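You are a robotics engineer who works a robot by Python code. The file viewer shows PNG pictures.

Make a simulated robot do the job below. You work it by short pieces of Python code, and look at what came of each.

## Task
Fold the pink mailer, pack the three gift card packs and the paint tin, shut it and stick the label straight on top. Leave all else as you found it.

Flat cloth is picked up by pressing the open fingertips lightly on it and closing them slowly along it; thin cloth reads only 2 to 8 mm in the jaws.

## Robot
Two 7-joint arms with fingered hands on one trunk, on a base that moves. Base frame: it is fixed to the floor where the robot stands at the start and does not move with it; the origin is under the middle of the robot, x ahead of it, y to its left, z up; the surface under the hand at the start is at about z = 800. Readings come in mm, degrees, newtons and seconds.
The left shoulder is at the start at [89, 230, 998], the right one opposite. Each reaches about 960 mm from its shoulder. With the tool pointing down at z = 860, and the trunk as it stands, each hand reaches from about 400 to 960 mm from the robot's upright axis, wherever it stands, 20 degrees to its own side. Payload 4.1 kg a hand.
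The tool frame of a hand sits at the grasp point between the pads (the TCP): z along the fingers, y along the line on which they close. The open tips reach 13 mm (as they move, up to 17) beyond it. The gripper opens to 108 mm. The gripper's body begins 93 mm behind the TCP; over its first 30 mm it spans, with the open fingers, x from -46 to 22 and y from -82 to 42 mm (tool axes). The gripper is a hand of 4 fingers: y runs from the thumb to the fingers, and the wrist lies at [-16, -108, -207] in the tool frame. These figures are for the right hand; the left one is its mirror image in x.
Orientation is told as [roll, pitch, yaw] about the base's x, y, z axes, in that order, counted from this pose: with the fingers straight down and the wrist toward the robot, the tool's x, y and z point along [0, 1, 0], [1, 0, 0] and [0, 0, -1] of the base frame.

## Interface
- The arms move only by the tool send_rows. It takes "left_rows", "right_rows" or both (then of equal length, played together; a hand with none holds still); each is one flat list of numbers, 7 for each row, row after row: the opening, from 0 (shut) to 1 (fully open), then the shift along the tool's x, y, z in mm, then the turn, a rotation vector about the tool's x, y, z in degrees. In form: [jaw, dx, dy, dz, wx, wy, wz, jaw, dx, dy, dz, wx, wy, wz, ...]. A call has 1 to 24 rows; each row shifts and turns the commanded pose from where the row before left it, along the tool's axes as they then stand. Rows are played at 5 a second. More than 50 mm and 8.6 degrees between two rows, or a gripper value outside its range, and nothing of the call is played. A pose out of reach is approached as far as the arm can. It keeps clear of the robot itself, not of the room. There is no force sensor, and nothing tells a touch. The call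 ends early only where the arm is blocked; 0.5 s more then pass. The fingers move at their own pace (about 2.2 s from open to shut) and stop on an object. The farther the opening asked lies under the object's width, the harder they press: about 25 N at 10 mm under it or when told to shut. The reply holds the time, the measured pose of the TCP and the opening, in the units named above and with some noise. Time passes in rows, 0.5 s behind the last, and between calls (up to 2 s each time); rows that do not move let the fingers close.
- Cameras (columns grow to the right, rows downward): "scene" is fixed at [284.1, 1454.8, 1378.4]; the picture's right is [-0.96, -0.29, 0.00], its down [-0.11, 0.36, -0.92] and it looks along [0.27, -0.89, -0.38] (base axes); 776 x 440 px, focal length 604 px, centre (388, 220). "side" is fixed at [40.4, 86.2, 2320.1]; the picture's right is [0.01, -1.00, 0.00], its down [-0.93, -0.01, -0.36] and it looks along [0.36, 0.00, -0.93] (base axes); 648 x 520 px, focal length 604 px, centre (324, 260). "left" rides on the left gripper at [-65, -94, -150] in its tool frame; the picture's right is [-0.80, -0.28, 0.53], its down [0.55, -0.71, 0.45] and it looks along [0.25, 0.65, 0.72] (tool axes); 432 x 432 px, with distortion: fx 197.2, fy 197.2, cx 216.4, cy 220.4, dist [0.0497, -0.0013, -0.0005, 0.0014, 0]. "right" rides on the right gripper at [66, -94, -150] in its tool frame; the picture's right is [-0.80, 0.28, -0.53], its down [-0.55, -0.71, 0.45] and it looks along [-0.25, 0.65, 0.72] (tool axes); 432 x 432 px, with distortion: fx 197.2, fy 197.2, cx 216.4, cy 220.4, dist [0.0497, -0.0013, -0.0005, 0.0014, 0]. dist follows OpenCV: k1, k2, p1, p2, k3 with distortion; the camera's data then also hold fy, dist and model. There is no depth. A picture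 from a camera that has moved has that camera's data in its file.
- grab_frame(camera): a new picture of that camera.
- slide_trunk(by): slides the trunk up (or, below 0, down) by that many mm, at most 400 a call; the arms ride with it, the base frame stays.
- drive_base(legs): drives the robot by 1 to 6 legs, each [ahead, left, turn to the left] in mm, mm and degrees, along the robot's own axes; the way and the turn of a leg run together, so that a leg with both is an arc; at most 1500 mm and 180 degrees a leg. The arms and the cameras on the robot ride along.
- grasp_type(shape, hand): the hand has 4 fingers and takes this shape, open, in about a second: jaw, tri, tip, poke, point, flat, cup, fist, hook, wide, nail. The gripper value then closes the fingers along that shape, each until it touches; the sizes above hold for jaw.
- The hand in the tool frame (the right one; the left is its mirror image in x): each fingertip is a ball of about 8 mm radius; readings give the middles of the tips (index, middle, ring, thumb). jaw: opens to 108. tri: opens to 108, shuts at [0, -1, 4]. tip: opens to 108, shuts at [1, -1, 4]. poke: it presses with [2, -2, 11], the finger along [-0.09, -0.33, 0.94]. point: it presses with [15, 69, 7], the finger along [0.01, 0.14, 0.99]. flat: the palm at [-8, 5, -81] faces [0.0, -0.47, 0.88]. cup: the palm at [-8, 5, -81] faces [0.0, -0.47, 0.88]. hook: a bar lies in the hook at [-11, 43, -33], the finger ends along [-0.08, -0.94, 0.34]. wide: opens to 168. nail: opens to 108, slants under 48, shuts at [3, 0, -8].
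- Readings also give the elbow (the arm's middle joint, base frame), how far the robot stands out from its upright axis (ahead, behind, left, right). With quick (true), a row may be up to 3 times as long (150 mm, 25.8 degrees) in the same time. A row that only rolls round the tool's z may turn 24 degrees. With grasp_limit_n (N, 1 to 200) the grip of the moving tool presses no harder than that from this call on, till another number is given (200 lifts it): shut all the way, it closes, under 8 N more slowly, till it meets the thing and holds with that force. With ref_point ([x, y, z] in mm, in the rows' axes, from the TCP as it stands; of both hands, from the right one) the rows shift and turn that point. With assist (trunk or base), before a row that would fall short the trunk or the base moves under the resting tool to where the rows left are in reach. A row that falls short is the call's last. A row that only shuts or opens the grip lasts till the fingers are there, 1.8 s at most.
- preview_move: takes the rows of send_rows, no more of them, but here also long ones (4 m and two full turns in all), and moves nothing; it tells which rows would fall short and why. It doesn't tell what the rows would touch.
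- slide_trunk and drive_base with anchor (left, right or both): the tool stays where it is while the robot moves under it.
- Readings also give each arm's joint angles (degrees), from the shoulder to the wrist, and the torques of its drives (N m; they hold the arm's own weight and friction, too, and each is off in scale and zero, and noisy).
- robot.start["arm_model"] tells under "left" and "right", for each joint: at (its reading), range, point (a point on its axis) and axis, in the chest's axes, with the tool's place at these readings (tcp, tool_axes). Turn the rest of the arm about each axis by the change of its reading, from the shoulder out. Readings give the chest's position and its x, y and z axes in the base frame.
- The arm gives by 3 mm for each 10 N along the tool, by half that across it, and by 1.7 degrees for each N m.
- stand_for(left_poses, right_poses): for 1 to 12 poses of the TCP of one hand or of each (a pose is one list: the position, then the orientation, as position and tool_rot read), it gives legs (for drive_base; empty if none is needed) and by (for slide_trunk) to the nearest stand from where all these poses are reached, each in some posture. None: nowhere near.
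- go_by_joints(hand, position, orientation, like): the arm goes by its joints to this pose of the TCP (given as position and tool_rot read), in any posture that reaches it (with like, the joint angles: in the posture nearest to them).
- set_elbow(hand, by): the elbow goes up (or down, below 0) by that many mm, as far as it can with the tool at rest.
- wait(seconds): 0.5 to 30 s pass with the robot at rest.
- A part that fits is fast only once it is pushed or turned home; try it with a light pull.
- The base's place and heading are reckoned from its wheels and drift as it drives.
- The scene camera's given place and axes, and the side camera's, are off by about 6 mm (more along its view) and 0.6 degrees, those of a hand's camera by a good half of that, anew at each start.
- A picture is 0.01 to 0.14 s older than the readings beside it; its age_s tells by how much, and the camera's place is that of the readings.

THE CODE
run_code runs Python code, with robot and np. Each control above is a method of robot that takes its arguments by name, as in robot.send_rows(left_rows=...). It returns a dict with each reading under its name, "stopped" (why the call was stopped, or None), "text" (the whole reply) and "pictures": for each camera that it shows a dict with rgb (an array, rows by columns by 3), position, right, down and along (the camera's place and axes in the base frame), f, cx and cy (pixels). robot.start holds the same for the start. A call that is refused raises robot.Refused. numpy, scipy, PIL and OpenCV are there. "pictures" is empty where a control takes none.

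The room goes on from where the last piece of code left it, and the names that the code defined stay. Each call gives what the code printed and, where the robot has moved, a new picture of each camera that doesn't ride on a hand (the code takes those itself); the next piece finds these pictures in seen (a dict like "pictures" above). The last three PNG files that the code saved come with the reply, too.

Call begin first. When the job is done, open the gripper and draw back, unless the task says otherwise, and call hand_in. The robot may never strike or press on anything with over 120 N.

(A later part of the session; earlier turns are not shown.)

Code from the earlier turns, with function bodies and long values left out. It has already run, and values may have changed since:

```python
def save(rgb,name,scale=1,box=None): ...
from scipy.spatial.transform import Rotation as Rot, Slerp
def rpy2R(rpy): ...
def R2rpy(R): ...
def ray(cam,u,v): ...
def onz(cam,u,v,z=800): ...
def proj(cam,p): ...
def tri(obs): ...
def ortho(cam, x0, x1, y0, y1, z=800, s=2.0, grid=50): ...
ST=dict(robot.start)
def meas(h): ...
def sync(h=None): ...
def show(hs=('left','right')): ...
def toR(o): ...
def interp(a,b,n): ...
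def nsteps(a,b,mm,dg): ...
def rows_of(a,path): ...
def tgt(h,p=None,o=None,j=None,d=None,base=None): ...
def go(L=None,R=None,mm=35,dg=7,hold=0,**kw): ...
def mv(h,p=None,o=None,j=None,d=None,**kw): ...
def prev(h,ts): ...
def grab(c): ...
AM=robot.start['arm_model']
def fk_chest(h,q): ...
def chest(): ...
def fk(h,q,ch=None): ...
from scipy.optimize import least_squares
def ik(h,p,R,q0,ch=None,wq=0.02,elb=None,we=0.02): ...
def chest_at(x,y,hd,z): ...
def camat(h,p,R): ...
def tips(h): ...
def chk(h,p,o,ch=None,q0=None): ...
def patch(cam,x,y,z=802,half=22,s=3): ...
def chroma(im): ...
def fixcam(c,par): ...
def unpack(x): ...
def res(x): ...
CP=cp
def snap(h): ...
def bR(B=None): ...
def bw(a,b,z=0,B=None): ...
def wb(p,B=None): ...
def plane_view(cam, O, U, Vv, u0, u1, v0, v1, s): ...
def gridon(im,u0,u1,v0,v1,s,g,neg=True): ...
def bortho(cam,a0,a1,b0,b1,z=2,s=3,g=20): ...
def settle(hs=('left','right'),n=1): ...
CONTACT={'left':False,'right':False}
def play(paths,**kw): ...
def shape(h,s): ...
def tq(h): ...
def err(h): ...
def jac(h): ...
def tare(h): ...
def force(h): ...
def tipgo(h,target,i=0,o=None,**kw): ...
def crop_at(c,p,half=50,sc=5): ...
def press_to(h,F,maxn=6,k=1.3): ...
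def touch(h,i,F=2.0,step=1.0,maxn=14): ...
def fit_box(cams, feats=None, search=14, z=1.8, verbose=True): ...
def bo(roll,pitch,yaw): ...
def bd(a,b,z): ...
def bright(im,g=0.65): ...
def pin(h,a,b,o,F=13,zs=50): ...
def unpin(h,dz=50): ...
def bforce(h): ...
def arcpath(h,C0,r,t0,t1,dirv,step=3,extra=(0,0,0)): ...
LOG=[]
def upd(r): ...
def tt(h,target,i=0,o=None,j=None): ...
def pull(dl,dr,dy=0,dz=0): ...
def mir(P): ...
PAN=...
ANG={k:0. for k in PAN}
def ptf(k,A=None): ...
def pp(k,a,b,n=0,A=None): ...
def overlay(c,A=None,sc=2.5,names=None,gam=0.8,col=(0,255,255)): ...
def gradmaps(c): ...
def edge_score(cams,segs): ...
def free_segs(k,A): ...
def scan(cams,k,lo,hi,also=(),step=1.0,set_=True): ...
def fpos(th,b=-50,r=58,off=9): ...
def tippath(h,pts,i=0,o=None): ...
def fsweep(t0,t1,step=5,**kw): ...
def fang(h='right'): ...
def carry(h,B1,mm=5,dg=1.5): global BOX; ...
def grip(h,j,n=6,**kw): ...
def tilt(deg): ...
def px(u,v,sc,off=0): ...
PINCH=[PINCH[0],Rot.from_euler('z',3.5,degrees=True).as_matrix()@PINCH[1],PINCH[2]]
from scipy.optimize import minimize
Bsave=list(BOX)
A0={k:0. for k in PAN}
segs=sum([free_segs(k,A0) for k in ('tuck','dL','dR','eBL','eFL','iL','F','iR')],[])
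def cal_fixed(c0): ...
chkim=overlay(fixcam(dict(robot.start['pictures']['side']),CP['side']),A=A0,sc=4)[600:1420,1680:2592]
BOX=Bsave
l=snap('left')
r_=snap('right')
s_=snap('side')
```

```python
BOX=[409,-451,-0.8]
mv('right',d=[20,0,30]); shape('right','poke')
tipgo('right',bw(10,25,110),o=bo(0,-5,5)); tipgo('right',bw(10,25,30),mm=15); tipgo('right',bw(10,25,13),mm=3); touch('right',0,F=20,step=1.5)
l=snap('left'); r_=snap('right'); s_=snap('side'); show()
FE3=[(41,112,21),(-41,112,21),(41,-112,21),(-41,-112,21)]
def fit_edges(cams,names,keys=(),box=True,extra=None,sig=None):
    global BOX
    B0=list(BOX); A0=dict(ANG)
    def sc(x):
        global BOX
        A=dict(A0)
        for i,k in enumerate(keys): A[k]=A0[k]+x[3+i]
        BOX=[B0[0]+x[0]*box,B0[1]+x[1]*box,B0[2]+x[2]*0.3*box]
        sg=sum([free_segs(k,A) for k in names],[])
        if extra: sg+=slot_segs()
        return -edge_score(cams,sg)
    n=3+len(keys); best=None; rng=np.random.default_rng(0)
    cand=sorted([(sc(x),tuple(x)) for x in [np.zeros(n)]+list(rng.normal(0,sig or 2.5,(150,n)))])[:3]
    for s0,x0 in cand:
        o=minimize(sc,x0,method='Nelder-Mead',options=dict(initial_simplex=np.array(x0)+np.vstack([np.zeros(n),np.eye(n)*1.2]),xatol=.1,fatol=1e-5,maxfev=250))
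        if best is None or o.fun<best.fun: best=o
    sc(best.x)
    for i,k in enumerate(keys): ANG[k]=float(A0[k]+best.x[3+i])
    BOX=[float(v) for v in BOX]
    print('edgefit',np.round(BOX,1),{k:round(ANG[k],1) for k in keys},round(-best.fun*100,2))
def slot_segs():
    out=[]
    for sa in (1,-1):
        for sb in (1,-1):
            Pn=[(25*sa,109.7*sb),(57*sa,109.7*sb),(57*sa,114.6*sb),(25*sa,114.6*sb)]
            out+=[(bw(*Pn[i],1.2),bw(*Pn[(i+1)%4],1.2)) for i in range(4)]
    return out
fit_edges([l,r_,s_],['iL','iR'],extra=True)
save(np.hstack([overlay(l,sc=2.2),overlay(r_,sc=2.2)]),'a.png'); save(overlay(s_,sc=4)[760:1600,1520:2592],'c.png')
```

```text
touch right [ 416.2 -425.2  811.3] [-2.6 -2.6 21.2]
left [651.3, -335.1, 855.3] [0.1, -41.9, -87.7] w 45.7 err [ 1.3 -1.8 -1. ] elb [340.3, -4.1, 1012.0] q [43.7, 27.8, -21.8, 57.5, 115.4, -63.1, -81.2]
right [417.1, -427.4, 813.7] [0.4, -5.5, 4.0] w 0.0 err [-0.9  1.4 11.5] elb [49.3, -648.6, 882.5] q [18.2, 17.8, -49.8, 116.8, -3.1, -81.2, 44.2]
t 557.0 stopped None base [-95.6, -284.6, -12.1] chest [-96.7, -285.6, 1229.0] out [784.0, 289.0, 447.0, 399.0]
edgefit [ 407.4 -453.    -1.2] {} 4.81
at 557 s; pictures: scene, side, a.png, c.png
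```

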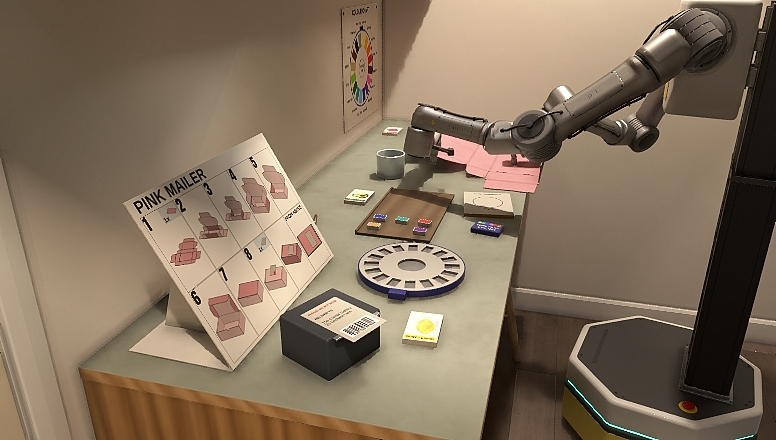

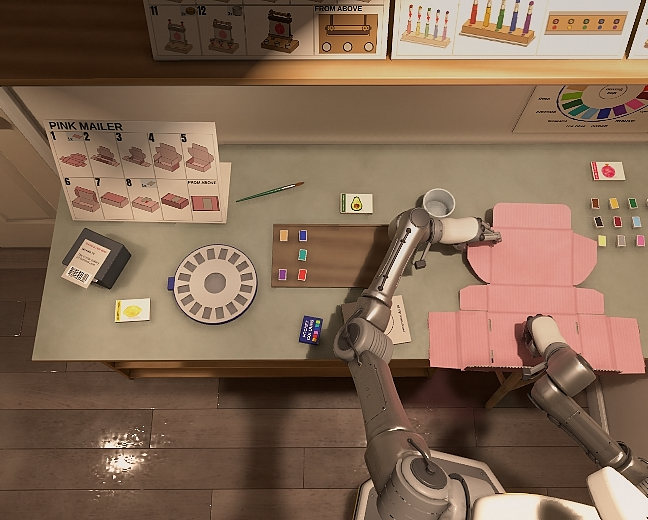

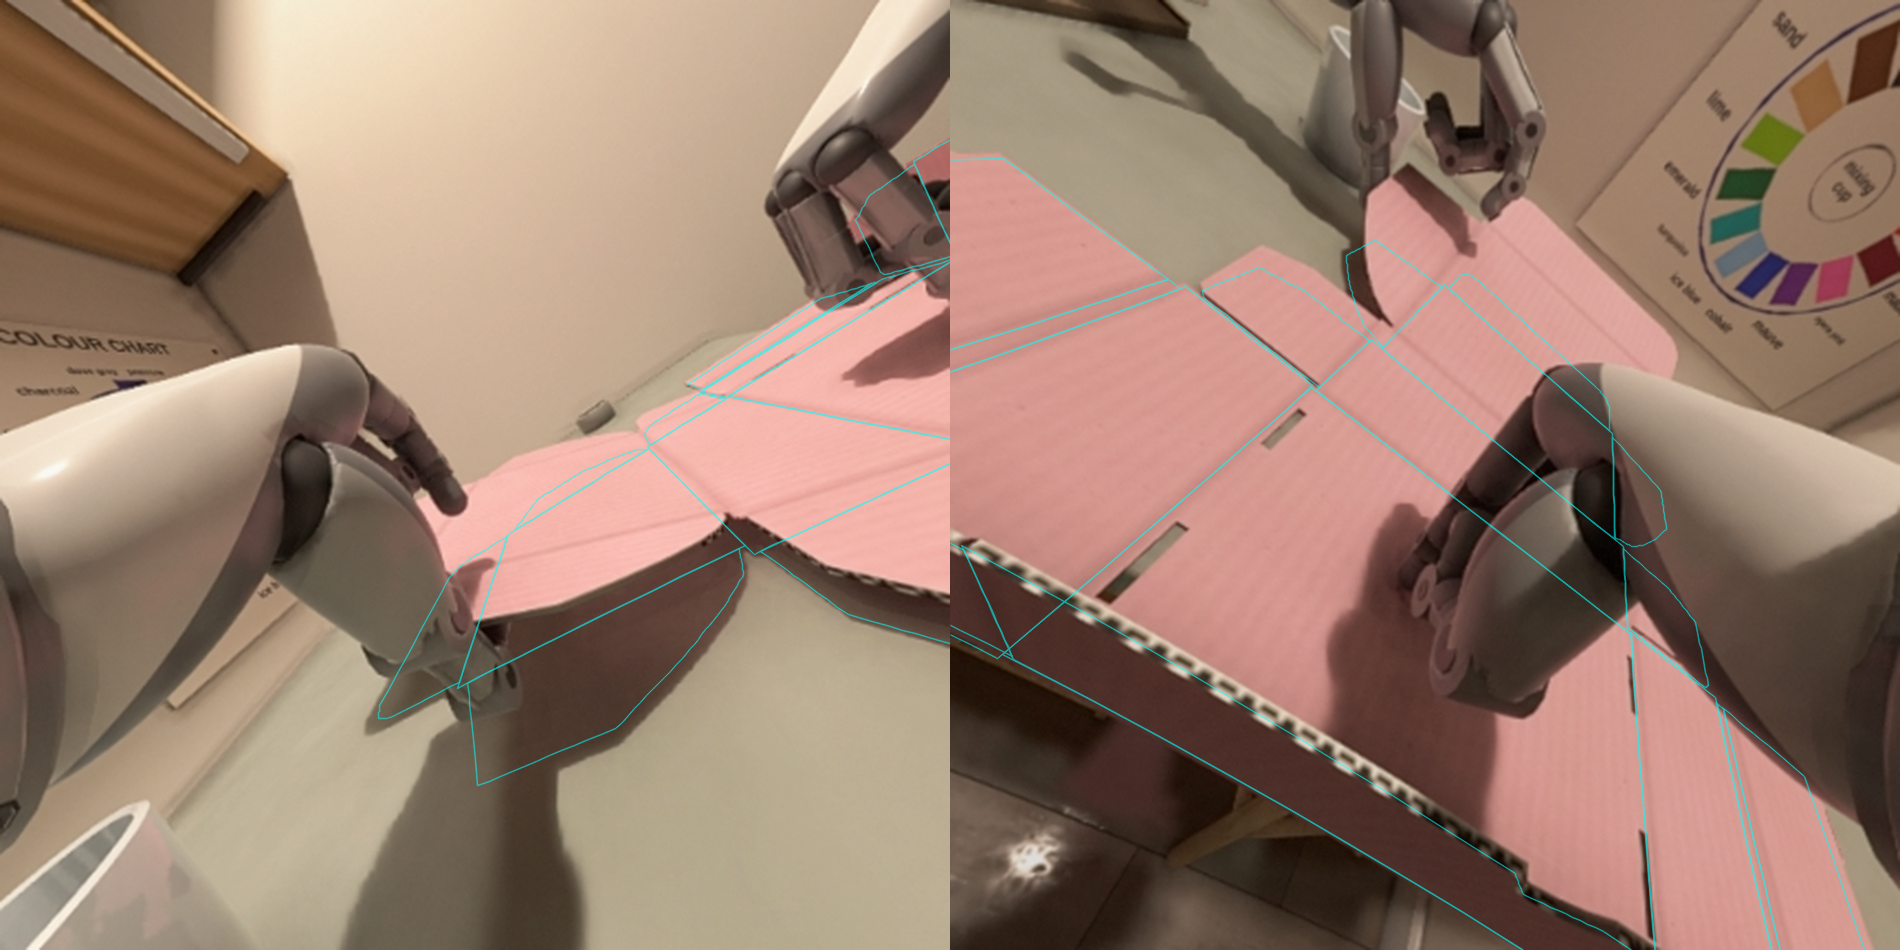

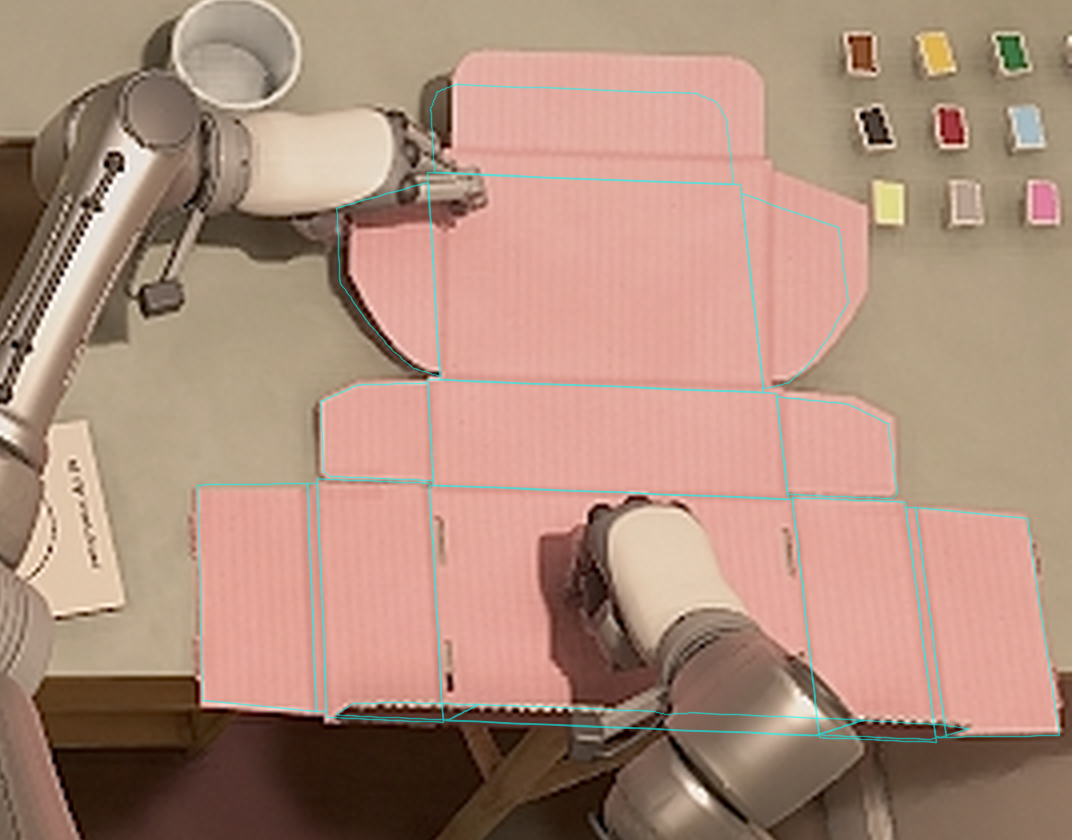

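```python
print(wb(tips('left')))
mv('left',d=bd(0,-4,0),mm=2); CONTACT['left']=True
L0=tgt('left')
def lidpose(dl):
    piv=bw(77.3,0,0.9); Rt=Rot.from_rotvec(-bR()[:,1]*np.radians(dl)).as_matrix()
    return tgt('left',piv+Rt@(L0[0]-piv),Rt@L0[1])
def lidsweep(a,b,st=3):
    n=int(np.ceil(abs(b-a)/st)); return play({'left':[lidpose(t) for t in np.linspace(a,b,n+1)[1:]]})
ims=[]
for a,b in ((0,25),(25,50)):
    lidsweep(a,b); r_=snap('right'); l=snap('left'); ims.append(np.vstack([bright(r_['rgb'],.8),bright(l['rgb'],.8)])); show(['left'])
save(np.hstack(ims),'a.png',1.6)
```

```text
[[242.6 105.7  81.1]
 [248.6 159.9  89.9]
 [265.4 168.4  95. ]
 [240.7 151.9  40.7]]
left [610.8, -334.4, 919.6] [32.5, -38.9, -108.8] w 45.6 err [-0.4  2.1 -0.3] elb [291.3, 65.8, 979.2] q [32.5, 34.7, -21.9, 89.9, 107.6, -48.8, -84.7]
t 560.2 stopped None base [-95.6, -284.6, -12.1] chest [-96.4, -285.4, 1228.7] out [724.0, 289.0, 508.0, 398.0]
left [549.8, -334.3, 961.4] [59.8, -27.8, -124.1] w 45.6 err [0.5 0.9 0.2] elb [234.0, 107.7, 958.2] q [22.0, 37.8, -21.7, 112.3, 96.7, -38.5, -94.9]
t 562.5 stopped None base [-95.6, -284.6, -12.1] chest [-93.0, -285.7, 1229.4] out [663.0, 289.0, 537.0, 397.0]
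at 562 s; pictures: scene, side, a.png
```

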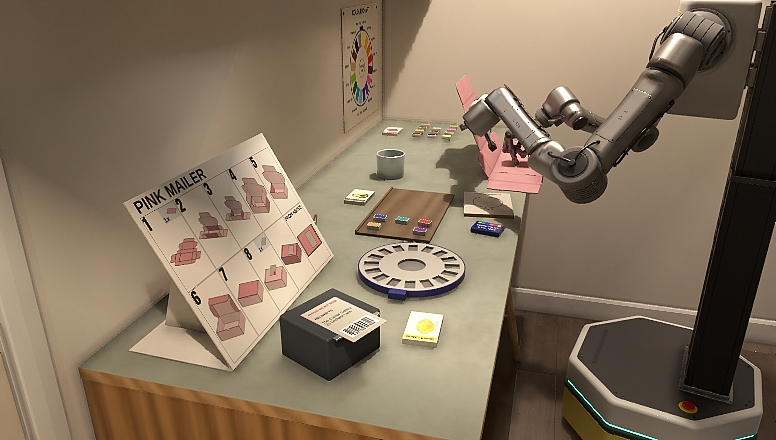

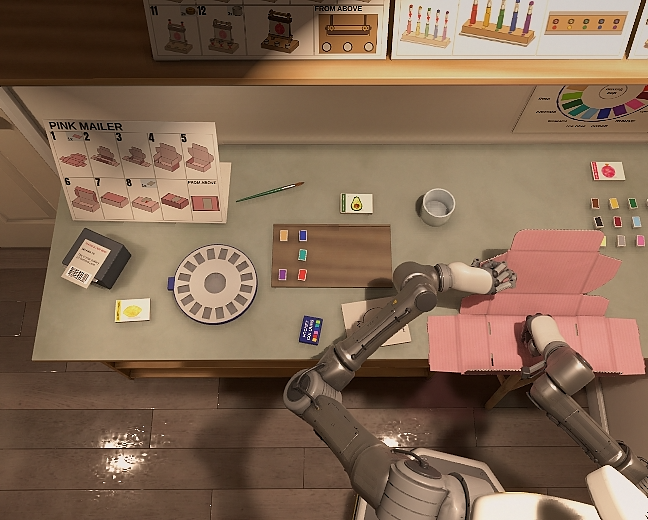

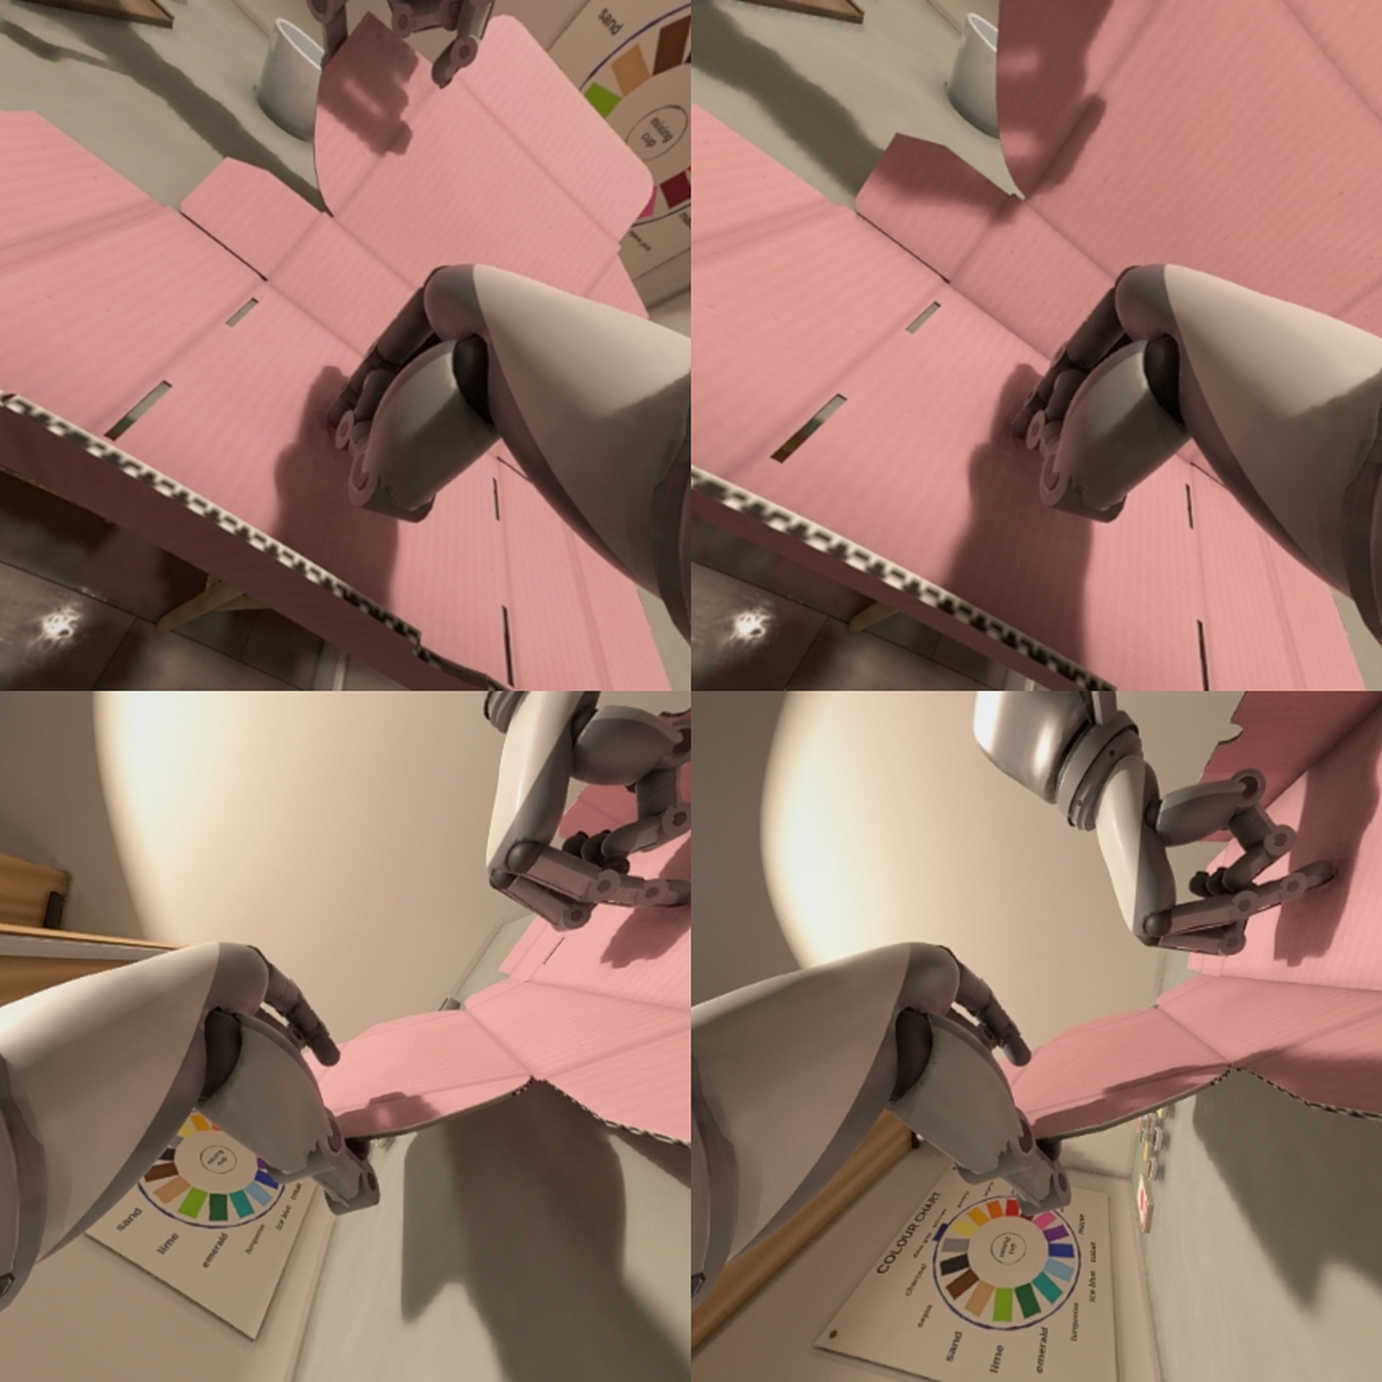

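```python
l=snap('left'); r_=snap('right'); s_=snap('side')
scan([l,r_,s_],'F',55,95,('eFL','eFR'),step=.5); scan([r_,l],'B',35,75,('eBL','eBR')); scan([s_,l],'lid',-5,40,('dR','tuck')); scan([l,r_],'dL',-5,40)
save(np.hstack([overlay(l,sc=2.2),overlay(r_,sc=2.2)]),'a.png'); save(overlay(s_,sc=4)[760:1600,1520:2592],'c.png'); show(); print(wb(tips('right')),force('right'))
```

```text
F [(79.0, 3.35), (81.5, 3.27), (55.0, 1.73)]
B [(66.0, 2.51), (57.0, 2.01), (47.0, 1.72)]
lid [(-4.0, 2.02), (37.0, 1.27), (30.0, 1.06)]
dL [(21.0, 1.86), (9.0, 1.42), (-5.0, 0.96)]
left [549.8, -334.3, 961.4] [59.8, -27.8, -124.1] w 45.6 err [0.5 0.9 0.2] elb [234.0, 107.7, 958.2] q [22.0, 37.8, -21.7, 112.3, 96.7, -38.5, -94.9]
right [420.2, -426.1, 810.9] [0.4, -5.4, 4.0] w 0.0 err [2.2 2.7 8.7] elb [48.6, -647.1, 884.3] q [18.3, 17.7, -49.7, 116.1, -3.0, -80.8, 44.3]
t 562.5 stopped None base [-95.6, -284.6, -12.1] chest [-93.0, -285.7, 1229.4] out [663.0, 289.0, 537.0, 397.0]
[[ 2.7 31.8 10.5]
 [ 3.9 15.5 61.5]
 [ 2.7 -1.  70.3]
 [ 4.5 32.  54.7]] [ 5.7 -2.7 15.5]
at 562 s; pictures: a.png, c.png
```

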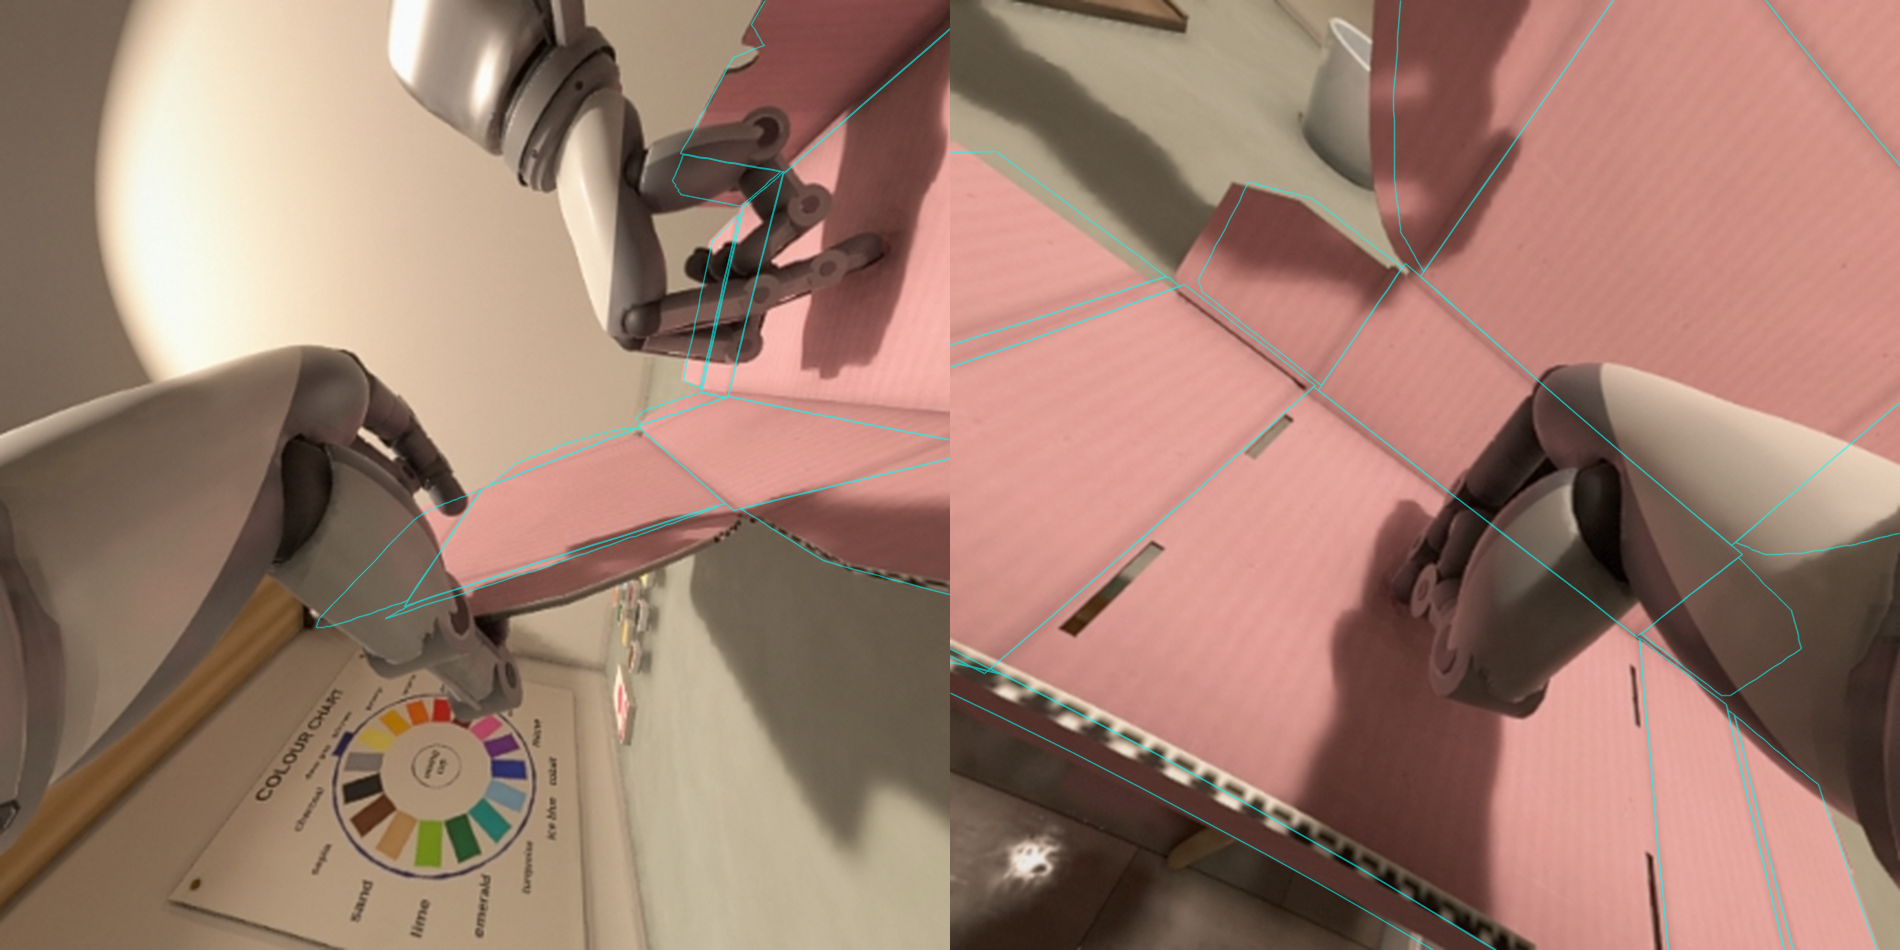

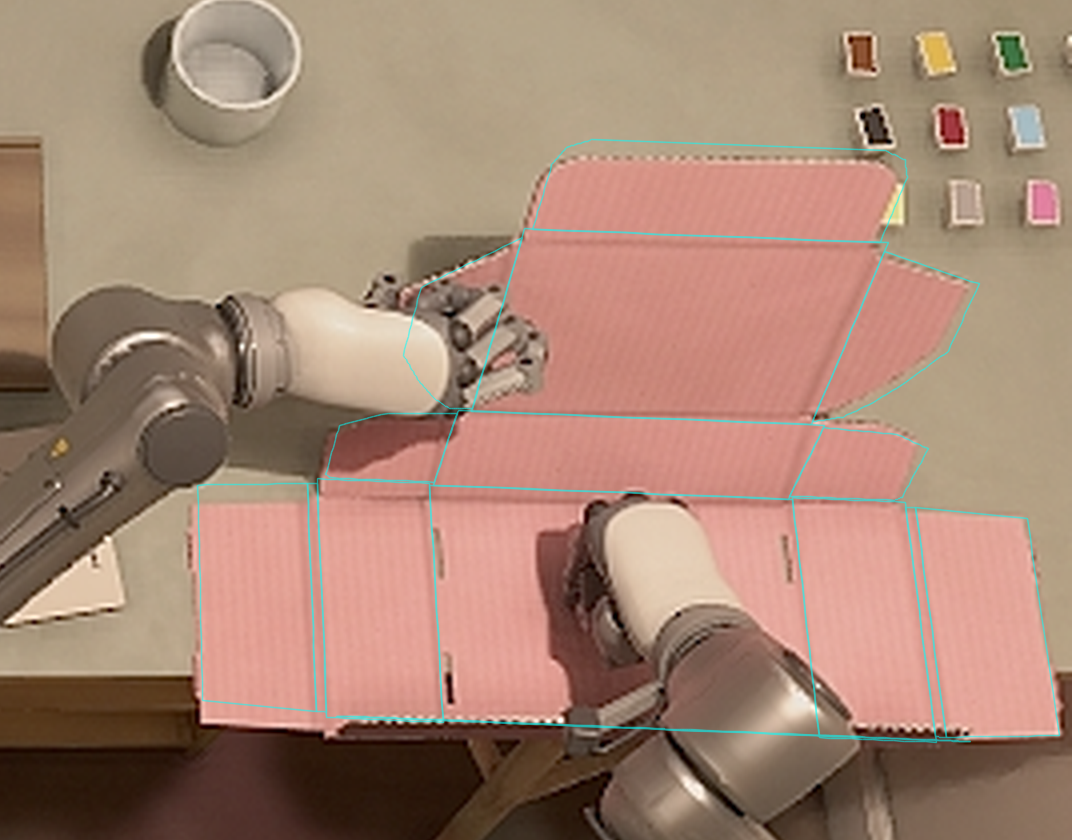

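```python
# gravity model from free-air log
def regress(h,q):
    m=AM[h]; R=np.eye(3); t=np.zeros(3); Rs=[];pts=[];axs=[]
    for i in range(7):
        a=np.array(m['axis'][i]); a=a/np.linalg.norm(a); p=np.array(m['point'][i])
        pts.append((R@p+t)/1000); axs.append(R@a)
        Ri=Rot.from_rotvec(a*np.radians(q[i]-m['at'][i])).as_matrix(); t=R@(p-Ri@p)+t; R=R@Ri; Rs.append(R)
    Y=np.zeros((7,28)); g=np.array([0,0,9.81])
    for j in range(7):
        for i in range(j,7):
            Y[j,4*i]=axs[j]@np.cross(pts[i]-pts[j],g)
            for k in range(3): Y[j,4*i+1+k]=axs[j]@np.cross(Rs[i][:,k],g)*0.1
    return Y
GM={}
def fit_grav(h):
    D=[(q,t) for hh,c,q,t in LOG if hh==h and not c]
    Q=np.array([d[0] for d in D]);T=np.array([d[1] for d in D])
    keep=[0]+[i for i in range(1,len(Q)) if np.abs(Q[i]-Q[i-1]).max()>0.6]; Q=Q[keep];T=T[keep]
    Ys=np.array([regress(h,q) for q in Q]); w=np.array([1,1,1,1,3,3,3.])
    f=lambda x:np.concatenate([(((Ys@x[:28])*(1+x[28:35])+x[35:]-T)*w).ravel(),x[:28]*0.05,x[28:35]*10,x[35:]*.5])
    s=least_squares(f,np.zeros(42),loss='soft_l1'); GM[h]=s.x; print(h,len(Q),np.round(np.std(s.fun[:T.size].reshape(-1,7)/w,axis=0),2).tolist())
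def fext(h,q=None,t=None,tip=None):
    q=ST[h+'_joint angles'] if q is None else q; t=tq(h) if t is None else np.array(t); x=GM[h]
    d=(t-x[35:])/(1+x[28:35])-regress(h,q)@x[:28]
    p,R,pts,axs=fk(h,q)
    if tip is not None: p=p+R@np.array(ST[h+'_fingertips'][tip])
    J=np.array([np.cross(a,(p-o)/1000) for a,o in zip(axs,pts)]); w=np.array([1,1,1,1,2.5,2.5,2.5])
    return -np.linalg.lstsq(J*w[:,None],d*w,rcond=None)[0]
for h in ('left','right'): fit_grav(h); print(h,fext(h))
print([np.round(fext('left',q,t),1).tolist() for hh,c,q,t in LOG[-8:] if hh=='left'])
idx=[i for i,(hh,c,q,t) in enumerate(LOG) if hh=='right' and c][:60]
for i in idx[-60:]:
    if LOG[i][2][0]<-5: print(i,LOG[i][2],fext('right',LOG[i][2],LOG[i][3]))
```

```text
left 32 [0.42, 0.56, 0.21, 0.33, 0.09, 0.07, 0.04]
left [ 0.9  3.2 -1.9]
right 46 [0.69, 0.51, 0.33, 0.57, 0.18, 0.23, 0.04]
right [ 6.3 -2.9 20.6]
[[1.2, 1.6, -1.9], [0.6, 1.9, -0.6], [1.6, 0.6, -1.9], [0.9, 3.2, -1.9]]
167 [-20.8, 4.3, -23.7, 100.1, -12.1, 12.2, 8.8] [-3.1 -0.5 -3.4]
169 [-16.3, 2.4, -23.1, 97.4, -11.7, 10.5, 8.4] [-3.9 -0.1  1. ]
171 [-22.8, 4.5, -23.8, 99.7, -11.9, 14.4, 8.1] [-1.  -0.   0.7]
173 [-16.4, 2.4, -23.1, 97.3, -11.6, 10.5, 8.3] [-5.2 -1.1  1.4]
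175 [-16.3, 2.4, -23.1, 97.4, -11.6, 10.4, 8.3] [-0.8  0.1  1.4]
177 [-22.2, 4.5, -23.8, 99.9, -11.7, 13.7, 8.2] [-0.7  0.3  0.7]
179 [-22.2, 4.5, -23.8, 99.9, -11.7, 13.7, 8.2] [0.2 0.3 0.2]
243 [-6.9, 21.9, -46.2, 133.8, -22.7, -66.1, 37.4] [-0.9 -1.2  3.3]
245 [-6.9, 21.8, -46.2, 133.9, -22.7, -66.2, 37.5] [-0.8 -0.3  3. ]
at 562 s; pictures: none, as the robot has not moved
```

```python
def relieve(h,F=18,n=4,k=(2.5,2.5,1.8)):
    for i in range(n):
        f=fext(h,tip=0); e=f-[0,0,F]
        if np.abs(e).max()<2.2: break
        mv(h,d=np.clip(e/np.array(k),-2.5,2.5)*0.8)
    f=fext(h,tip=0); print('pin',h,f,wb(tips(h)[0])); return f
relieve('right',20)
BOX=[401,-452,0.3]; l=snap('left'); r_=snap('right'); s_=snap('side'); fit_edges([l,r_,s_],['iL','iR'],extra=True)
L0=tgt('left'); print(wb(tips('left')[3]))
lidsweep(0,15,1.5); relieve('right',20); lidsweep(15,30,1.5); relieve('right',20)
l=snap('left'); r_=snap('right'); s_=snap('side'); fit_edges([l,r_,s_],['iL','iR'],extra=True)
ANG.update(F=86,B=88,lid=5,dL=10); scan([r_,l],'B',70,100,('eBL','eBR'))
save(np.hstack([overlay(l,sc=2.2),overlay(r_,sc=2.2)]),'a.png'); print(wb(tips('left')[3]),fext('left',tip=3))
```

```text
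pin right [ 2.  -0.3 19.7] [ 2.8 30.9 11.9]
edgefit [ 401.5 -452.4   -0.1] {} 4.72
[158.8 146.8 152.5]
pin right [ 0.4 -0.1 18.2] [10.6 29.1 12.9]
pin right [ 1.6  2.1 20.2] [ 9.2 30.4 12.2]
edgefit [ 402.1 -452.    -0.4] {} 3.92
B [(88.0, 4.38), (70.0, 2.15)]
[ 69.7 148.  173.4] [-0.8  3.6  1.1]
at 569 s; pictures: scene, side, a.png
```

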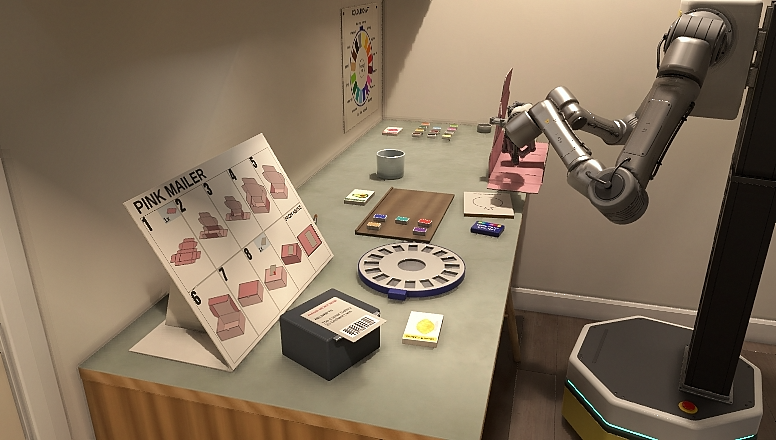

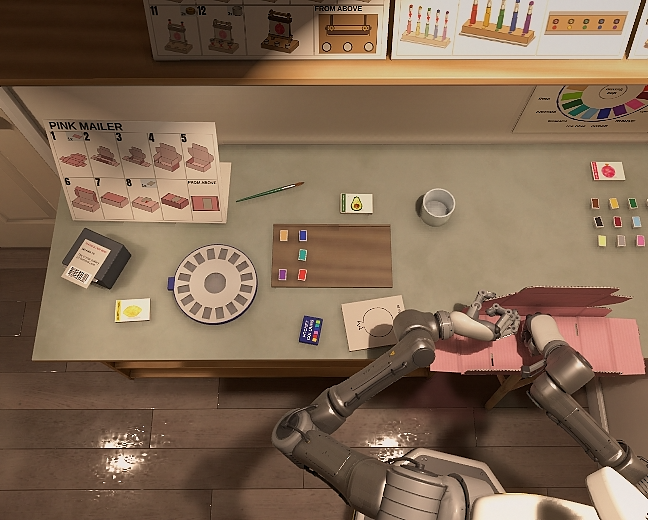

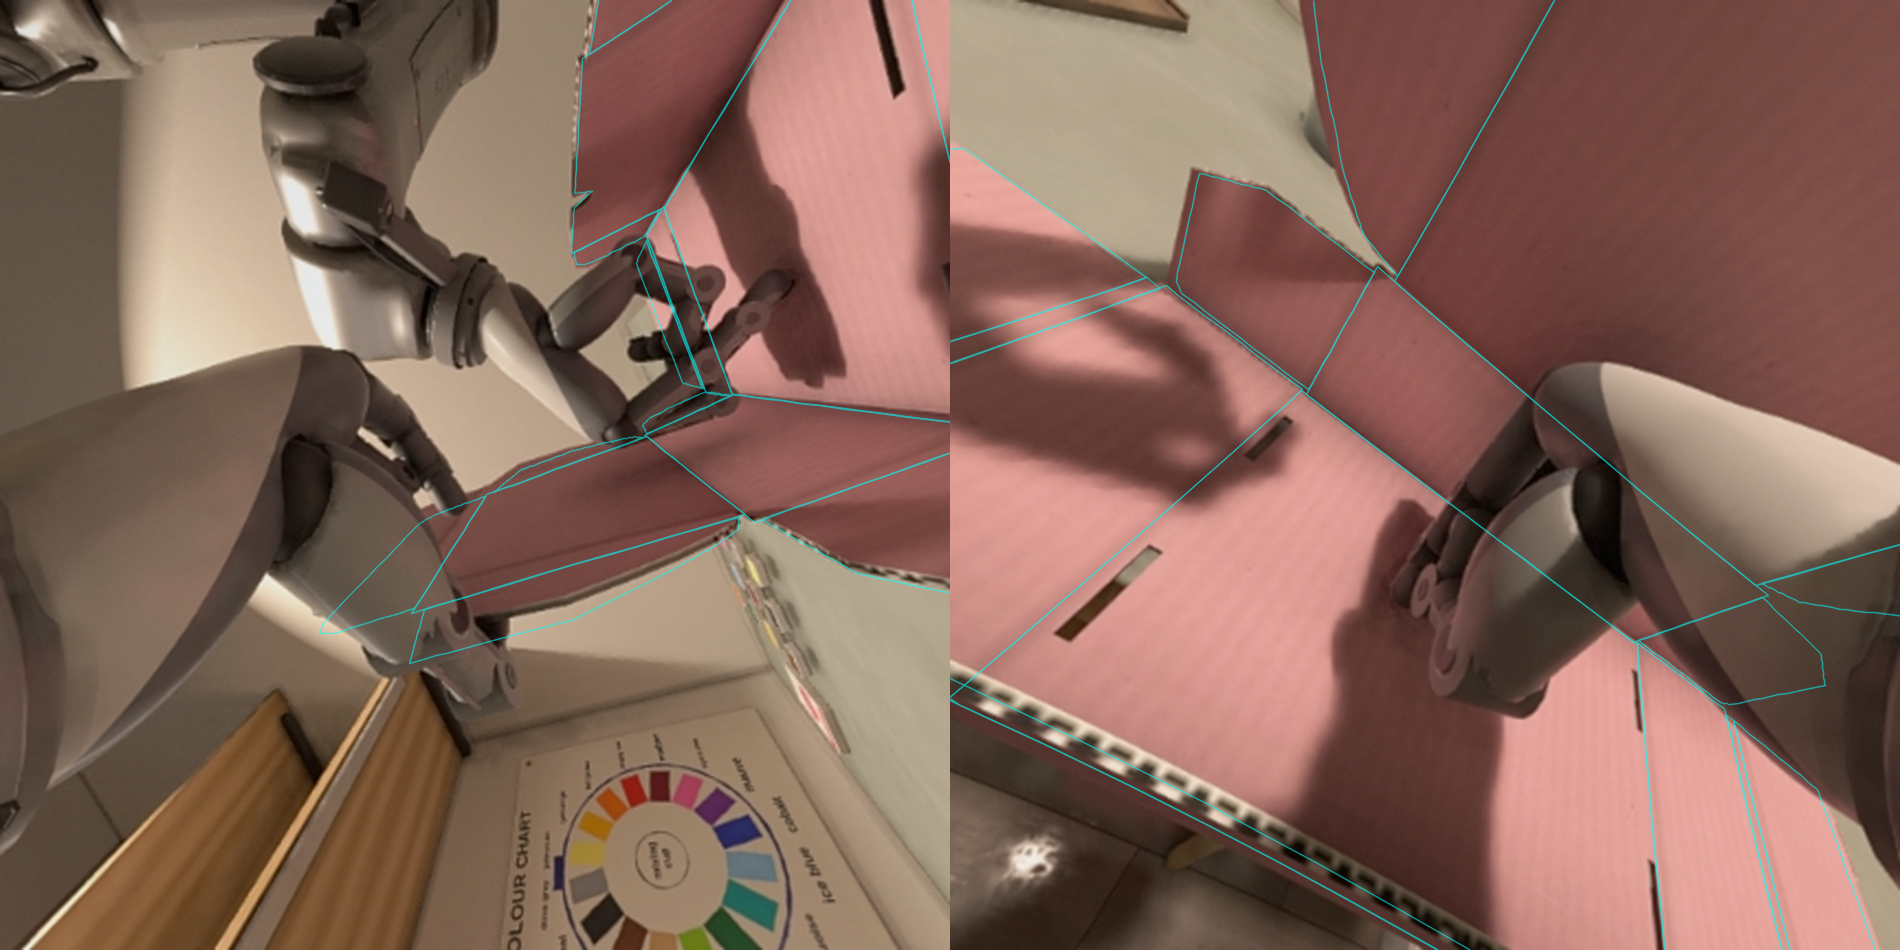

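```python
def lidpos(dl):
    t=lidpose(dl); ft=np.array(ST['left_fingertips'][3])
    if dl<=30: return t
    Rk=lidpose(30+(dl-30)*0.4)[1]
    return tgt('left',t[0]+t[1]@FT3-Rk@FT3,Rk)
FT3=np.array([2,-31,-9.])
def lidsweep(a,b,st=1.5):
    n=int(np.ceil(abs(b-a)/st)); return play({'left':[lidpos(t) for t in np.linspace(a,b,n+1)[1:]]})
lidsweep(30,42,1.2); relieve('right',20)
l=snap('left'); r_=snap('right'); scan([r_,l],'B',90,110,('eBL',)); i1=overlay(l,sc=1.5,names=['B','eBL','base'])
upd(robot.wait(seconds=28)); r_=snap('right'); l=snap('left'); scan([r_,l],'B',90,110,('eBL',)); print(fext('left',tip=3))
lidsweep(42,2,3); l=snap('left'); r_=snap('right'); s_=snap('side'); scan([r_,l],'B',60,90,('eBL',)); scan([s_,l,r_],'lid',-10,20,('dR','tuck'))
save(np.hstack([i1,overlay(l,sc=1.5),overlay(r_,sc=1.5)]),'a.png'); save(overlay(s_,sc=4)[760:1600,1520:2592],'c.png')
```

```text
pin right [ 2.3  3.8 20.3] [31.3 29.  11.8]
B [(103.0, 2.32)]
B [(107.0, 2.21), (91.0, 1.2)]
[1.7 0.2 0.1]
B [(84.0, 1.61), (71.0, 1.44)]
lid [(20.0, 0.84), (14.0, 0.78), (-2.0, 0.68)]
at 607 s; pictures: scene, side, a.png, c.png
```

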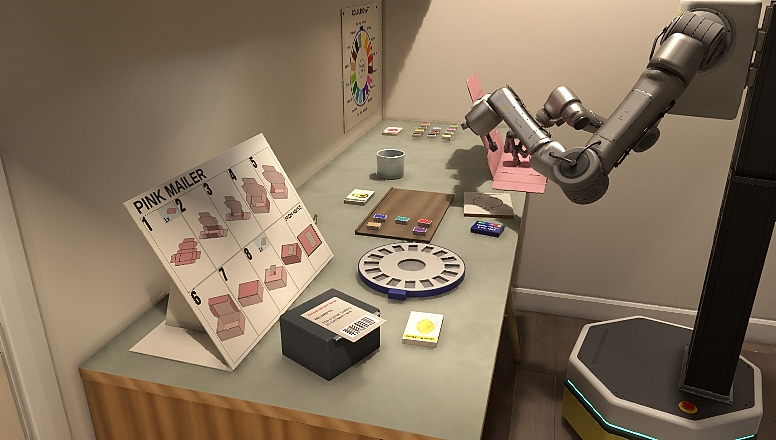

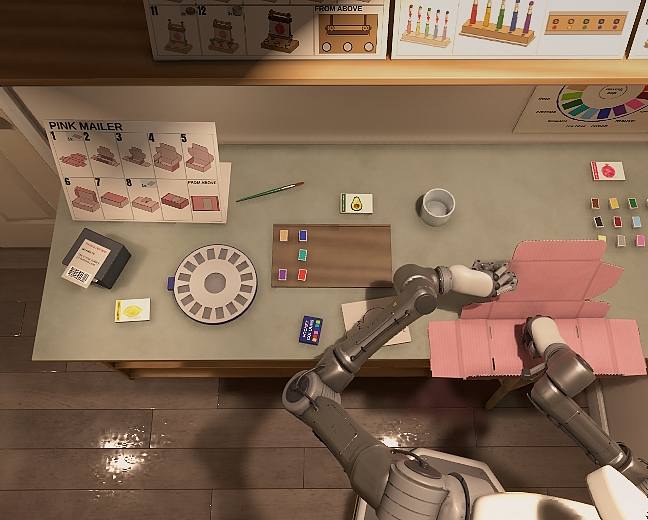

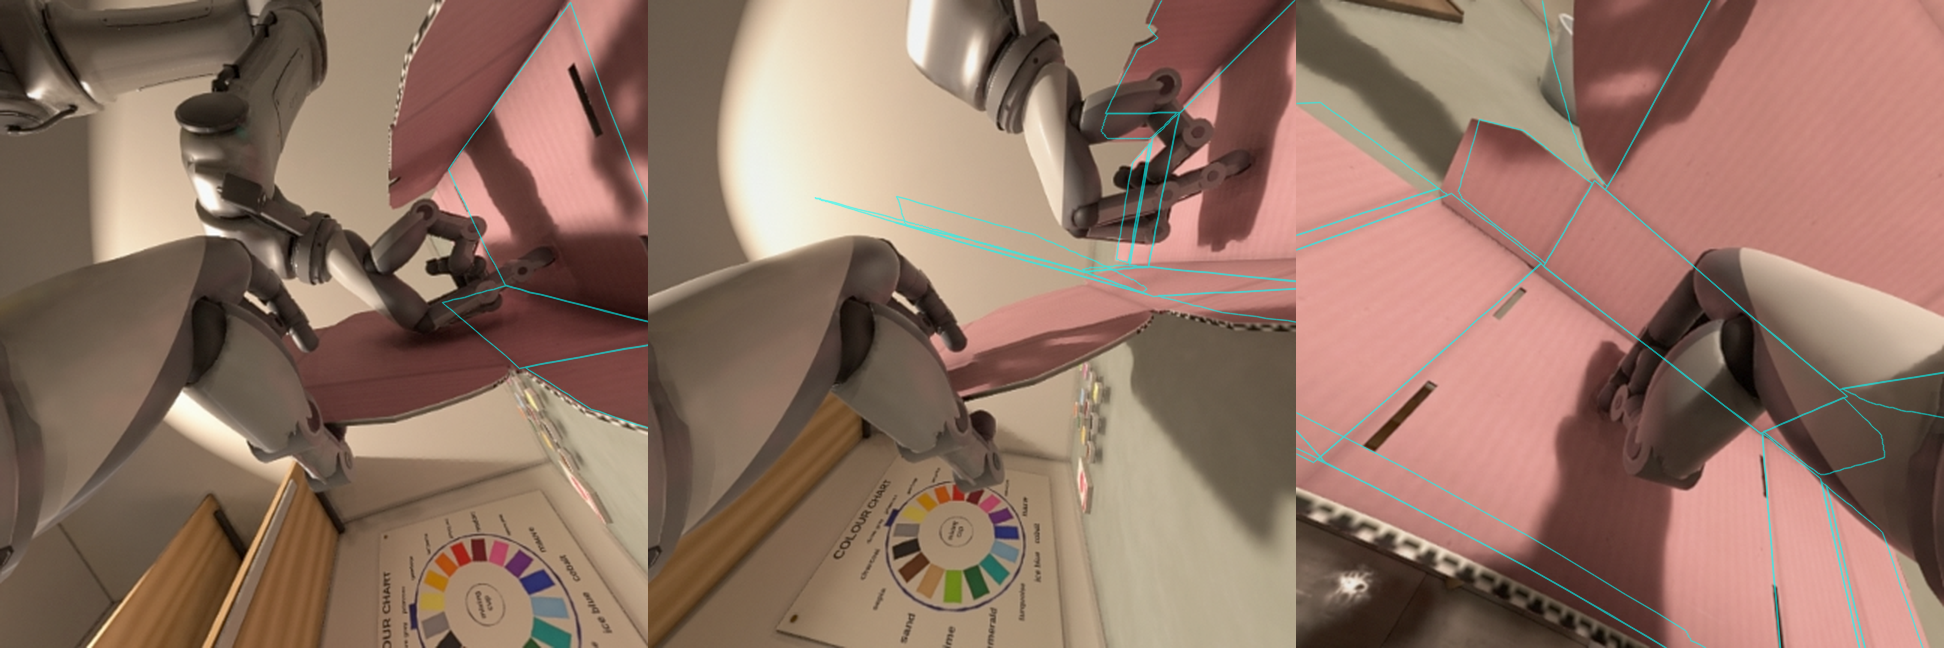

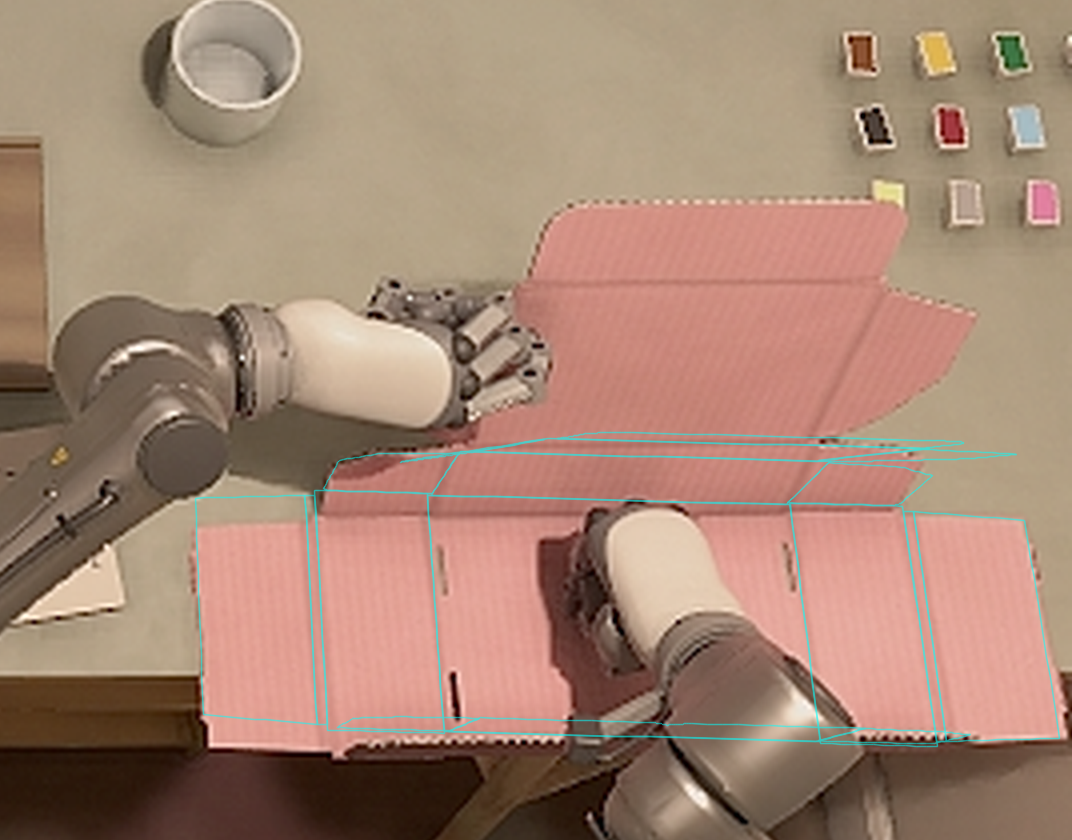

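```python
BOX=[392,-452,1.4]; fit_edges([l,r_,s_],['iL','iR'],extra=True)
ANG.update(B=70,lid=0,dL=3,F=86); fit_edges([l,r_,s_],['eBL','eBR','dR','tuck','F','eFL'],keys=('B','lid','F'),box=False)
show(); print(ST['right_fingertips'],wb(tips('right')),fext('right',tip=0))
save(np.hstack([overlay(l,sc=2.2),overlay(r_,sc=2.2)]),'a.png'); save(overlay(s_,sc=4)[760:1600,1520:2592],'c.png')
```

```text
edgefit [ 394.9 -453.2    1.3] {} 4.58
edgefit [ 394.9 -453.2    1.3] {'B': 69.8, 'lid': -1.6, 'F': 86.7} 3.53
left [544.6, -335.1, 965.1] [62.1, -26.8, -125.5] w 45.8 err [0.9 0.1 1.6] elb [231.8, 107.8, 954.8] q [21.5, 38.1, -21.9, 113.3, 97.4, -37.8, -97.5]
right [415.6, -425.9, 811.2] [0.3, -5.3, 4.3] w 0.0 err [1.5 1.3 5.6] elb [42.1, -650.6, 882.1] q [17.8, 17.9, -49.9, 116.9, -3.0, -81.1, 44.0]
t 606.7 stopped None base [-95.6, -284.6, -12.1] chest [-93.9, -284.4, 1229.2] out [659.0, 289.0, 539.0, 399.0]
[[3.6, -8.3, -1.5], [-9.5, -4.1, -50.6], [-26.7, -6.4, -60.5], [5.5, -3.2, -44.1]] [[12.8 30.  11.9]
 [13.1 16.6 61.2]
 [10.8 -0.8 70.7]
 [13.8 31.7 54.8]] [ 2.4  0.2 14.5]
at 607 s; pictures: a.png, c.png
```

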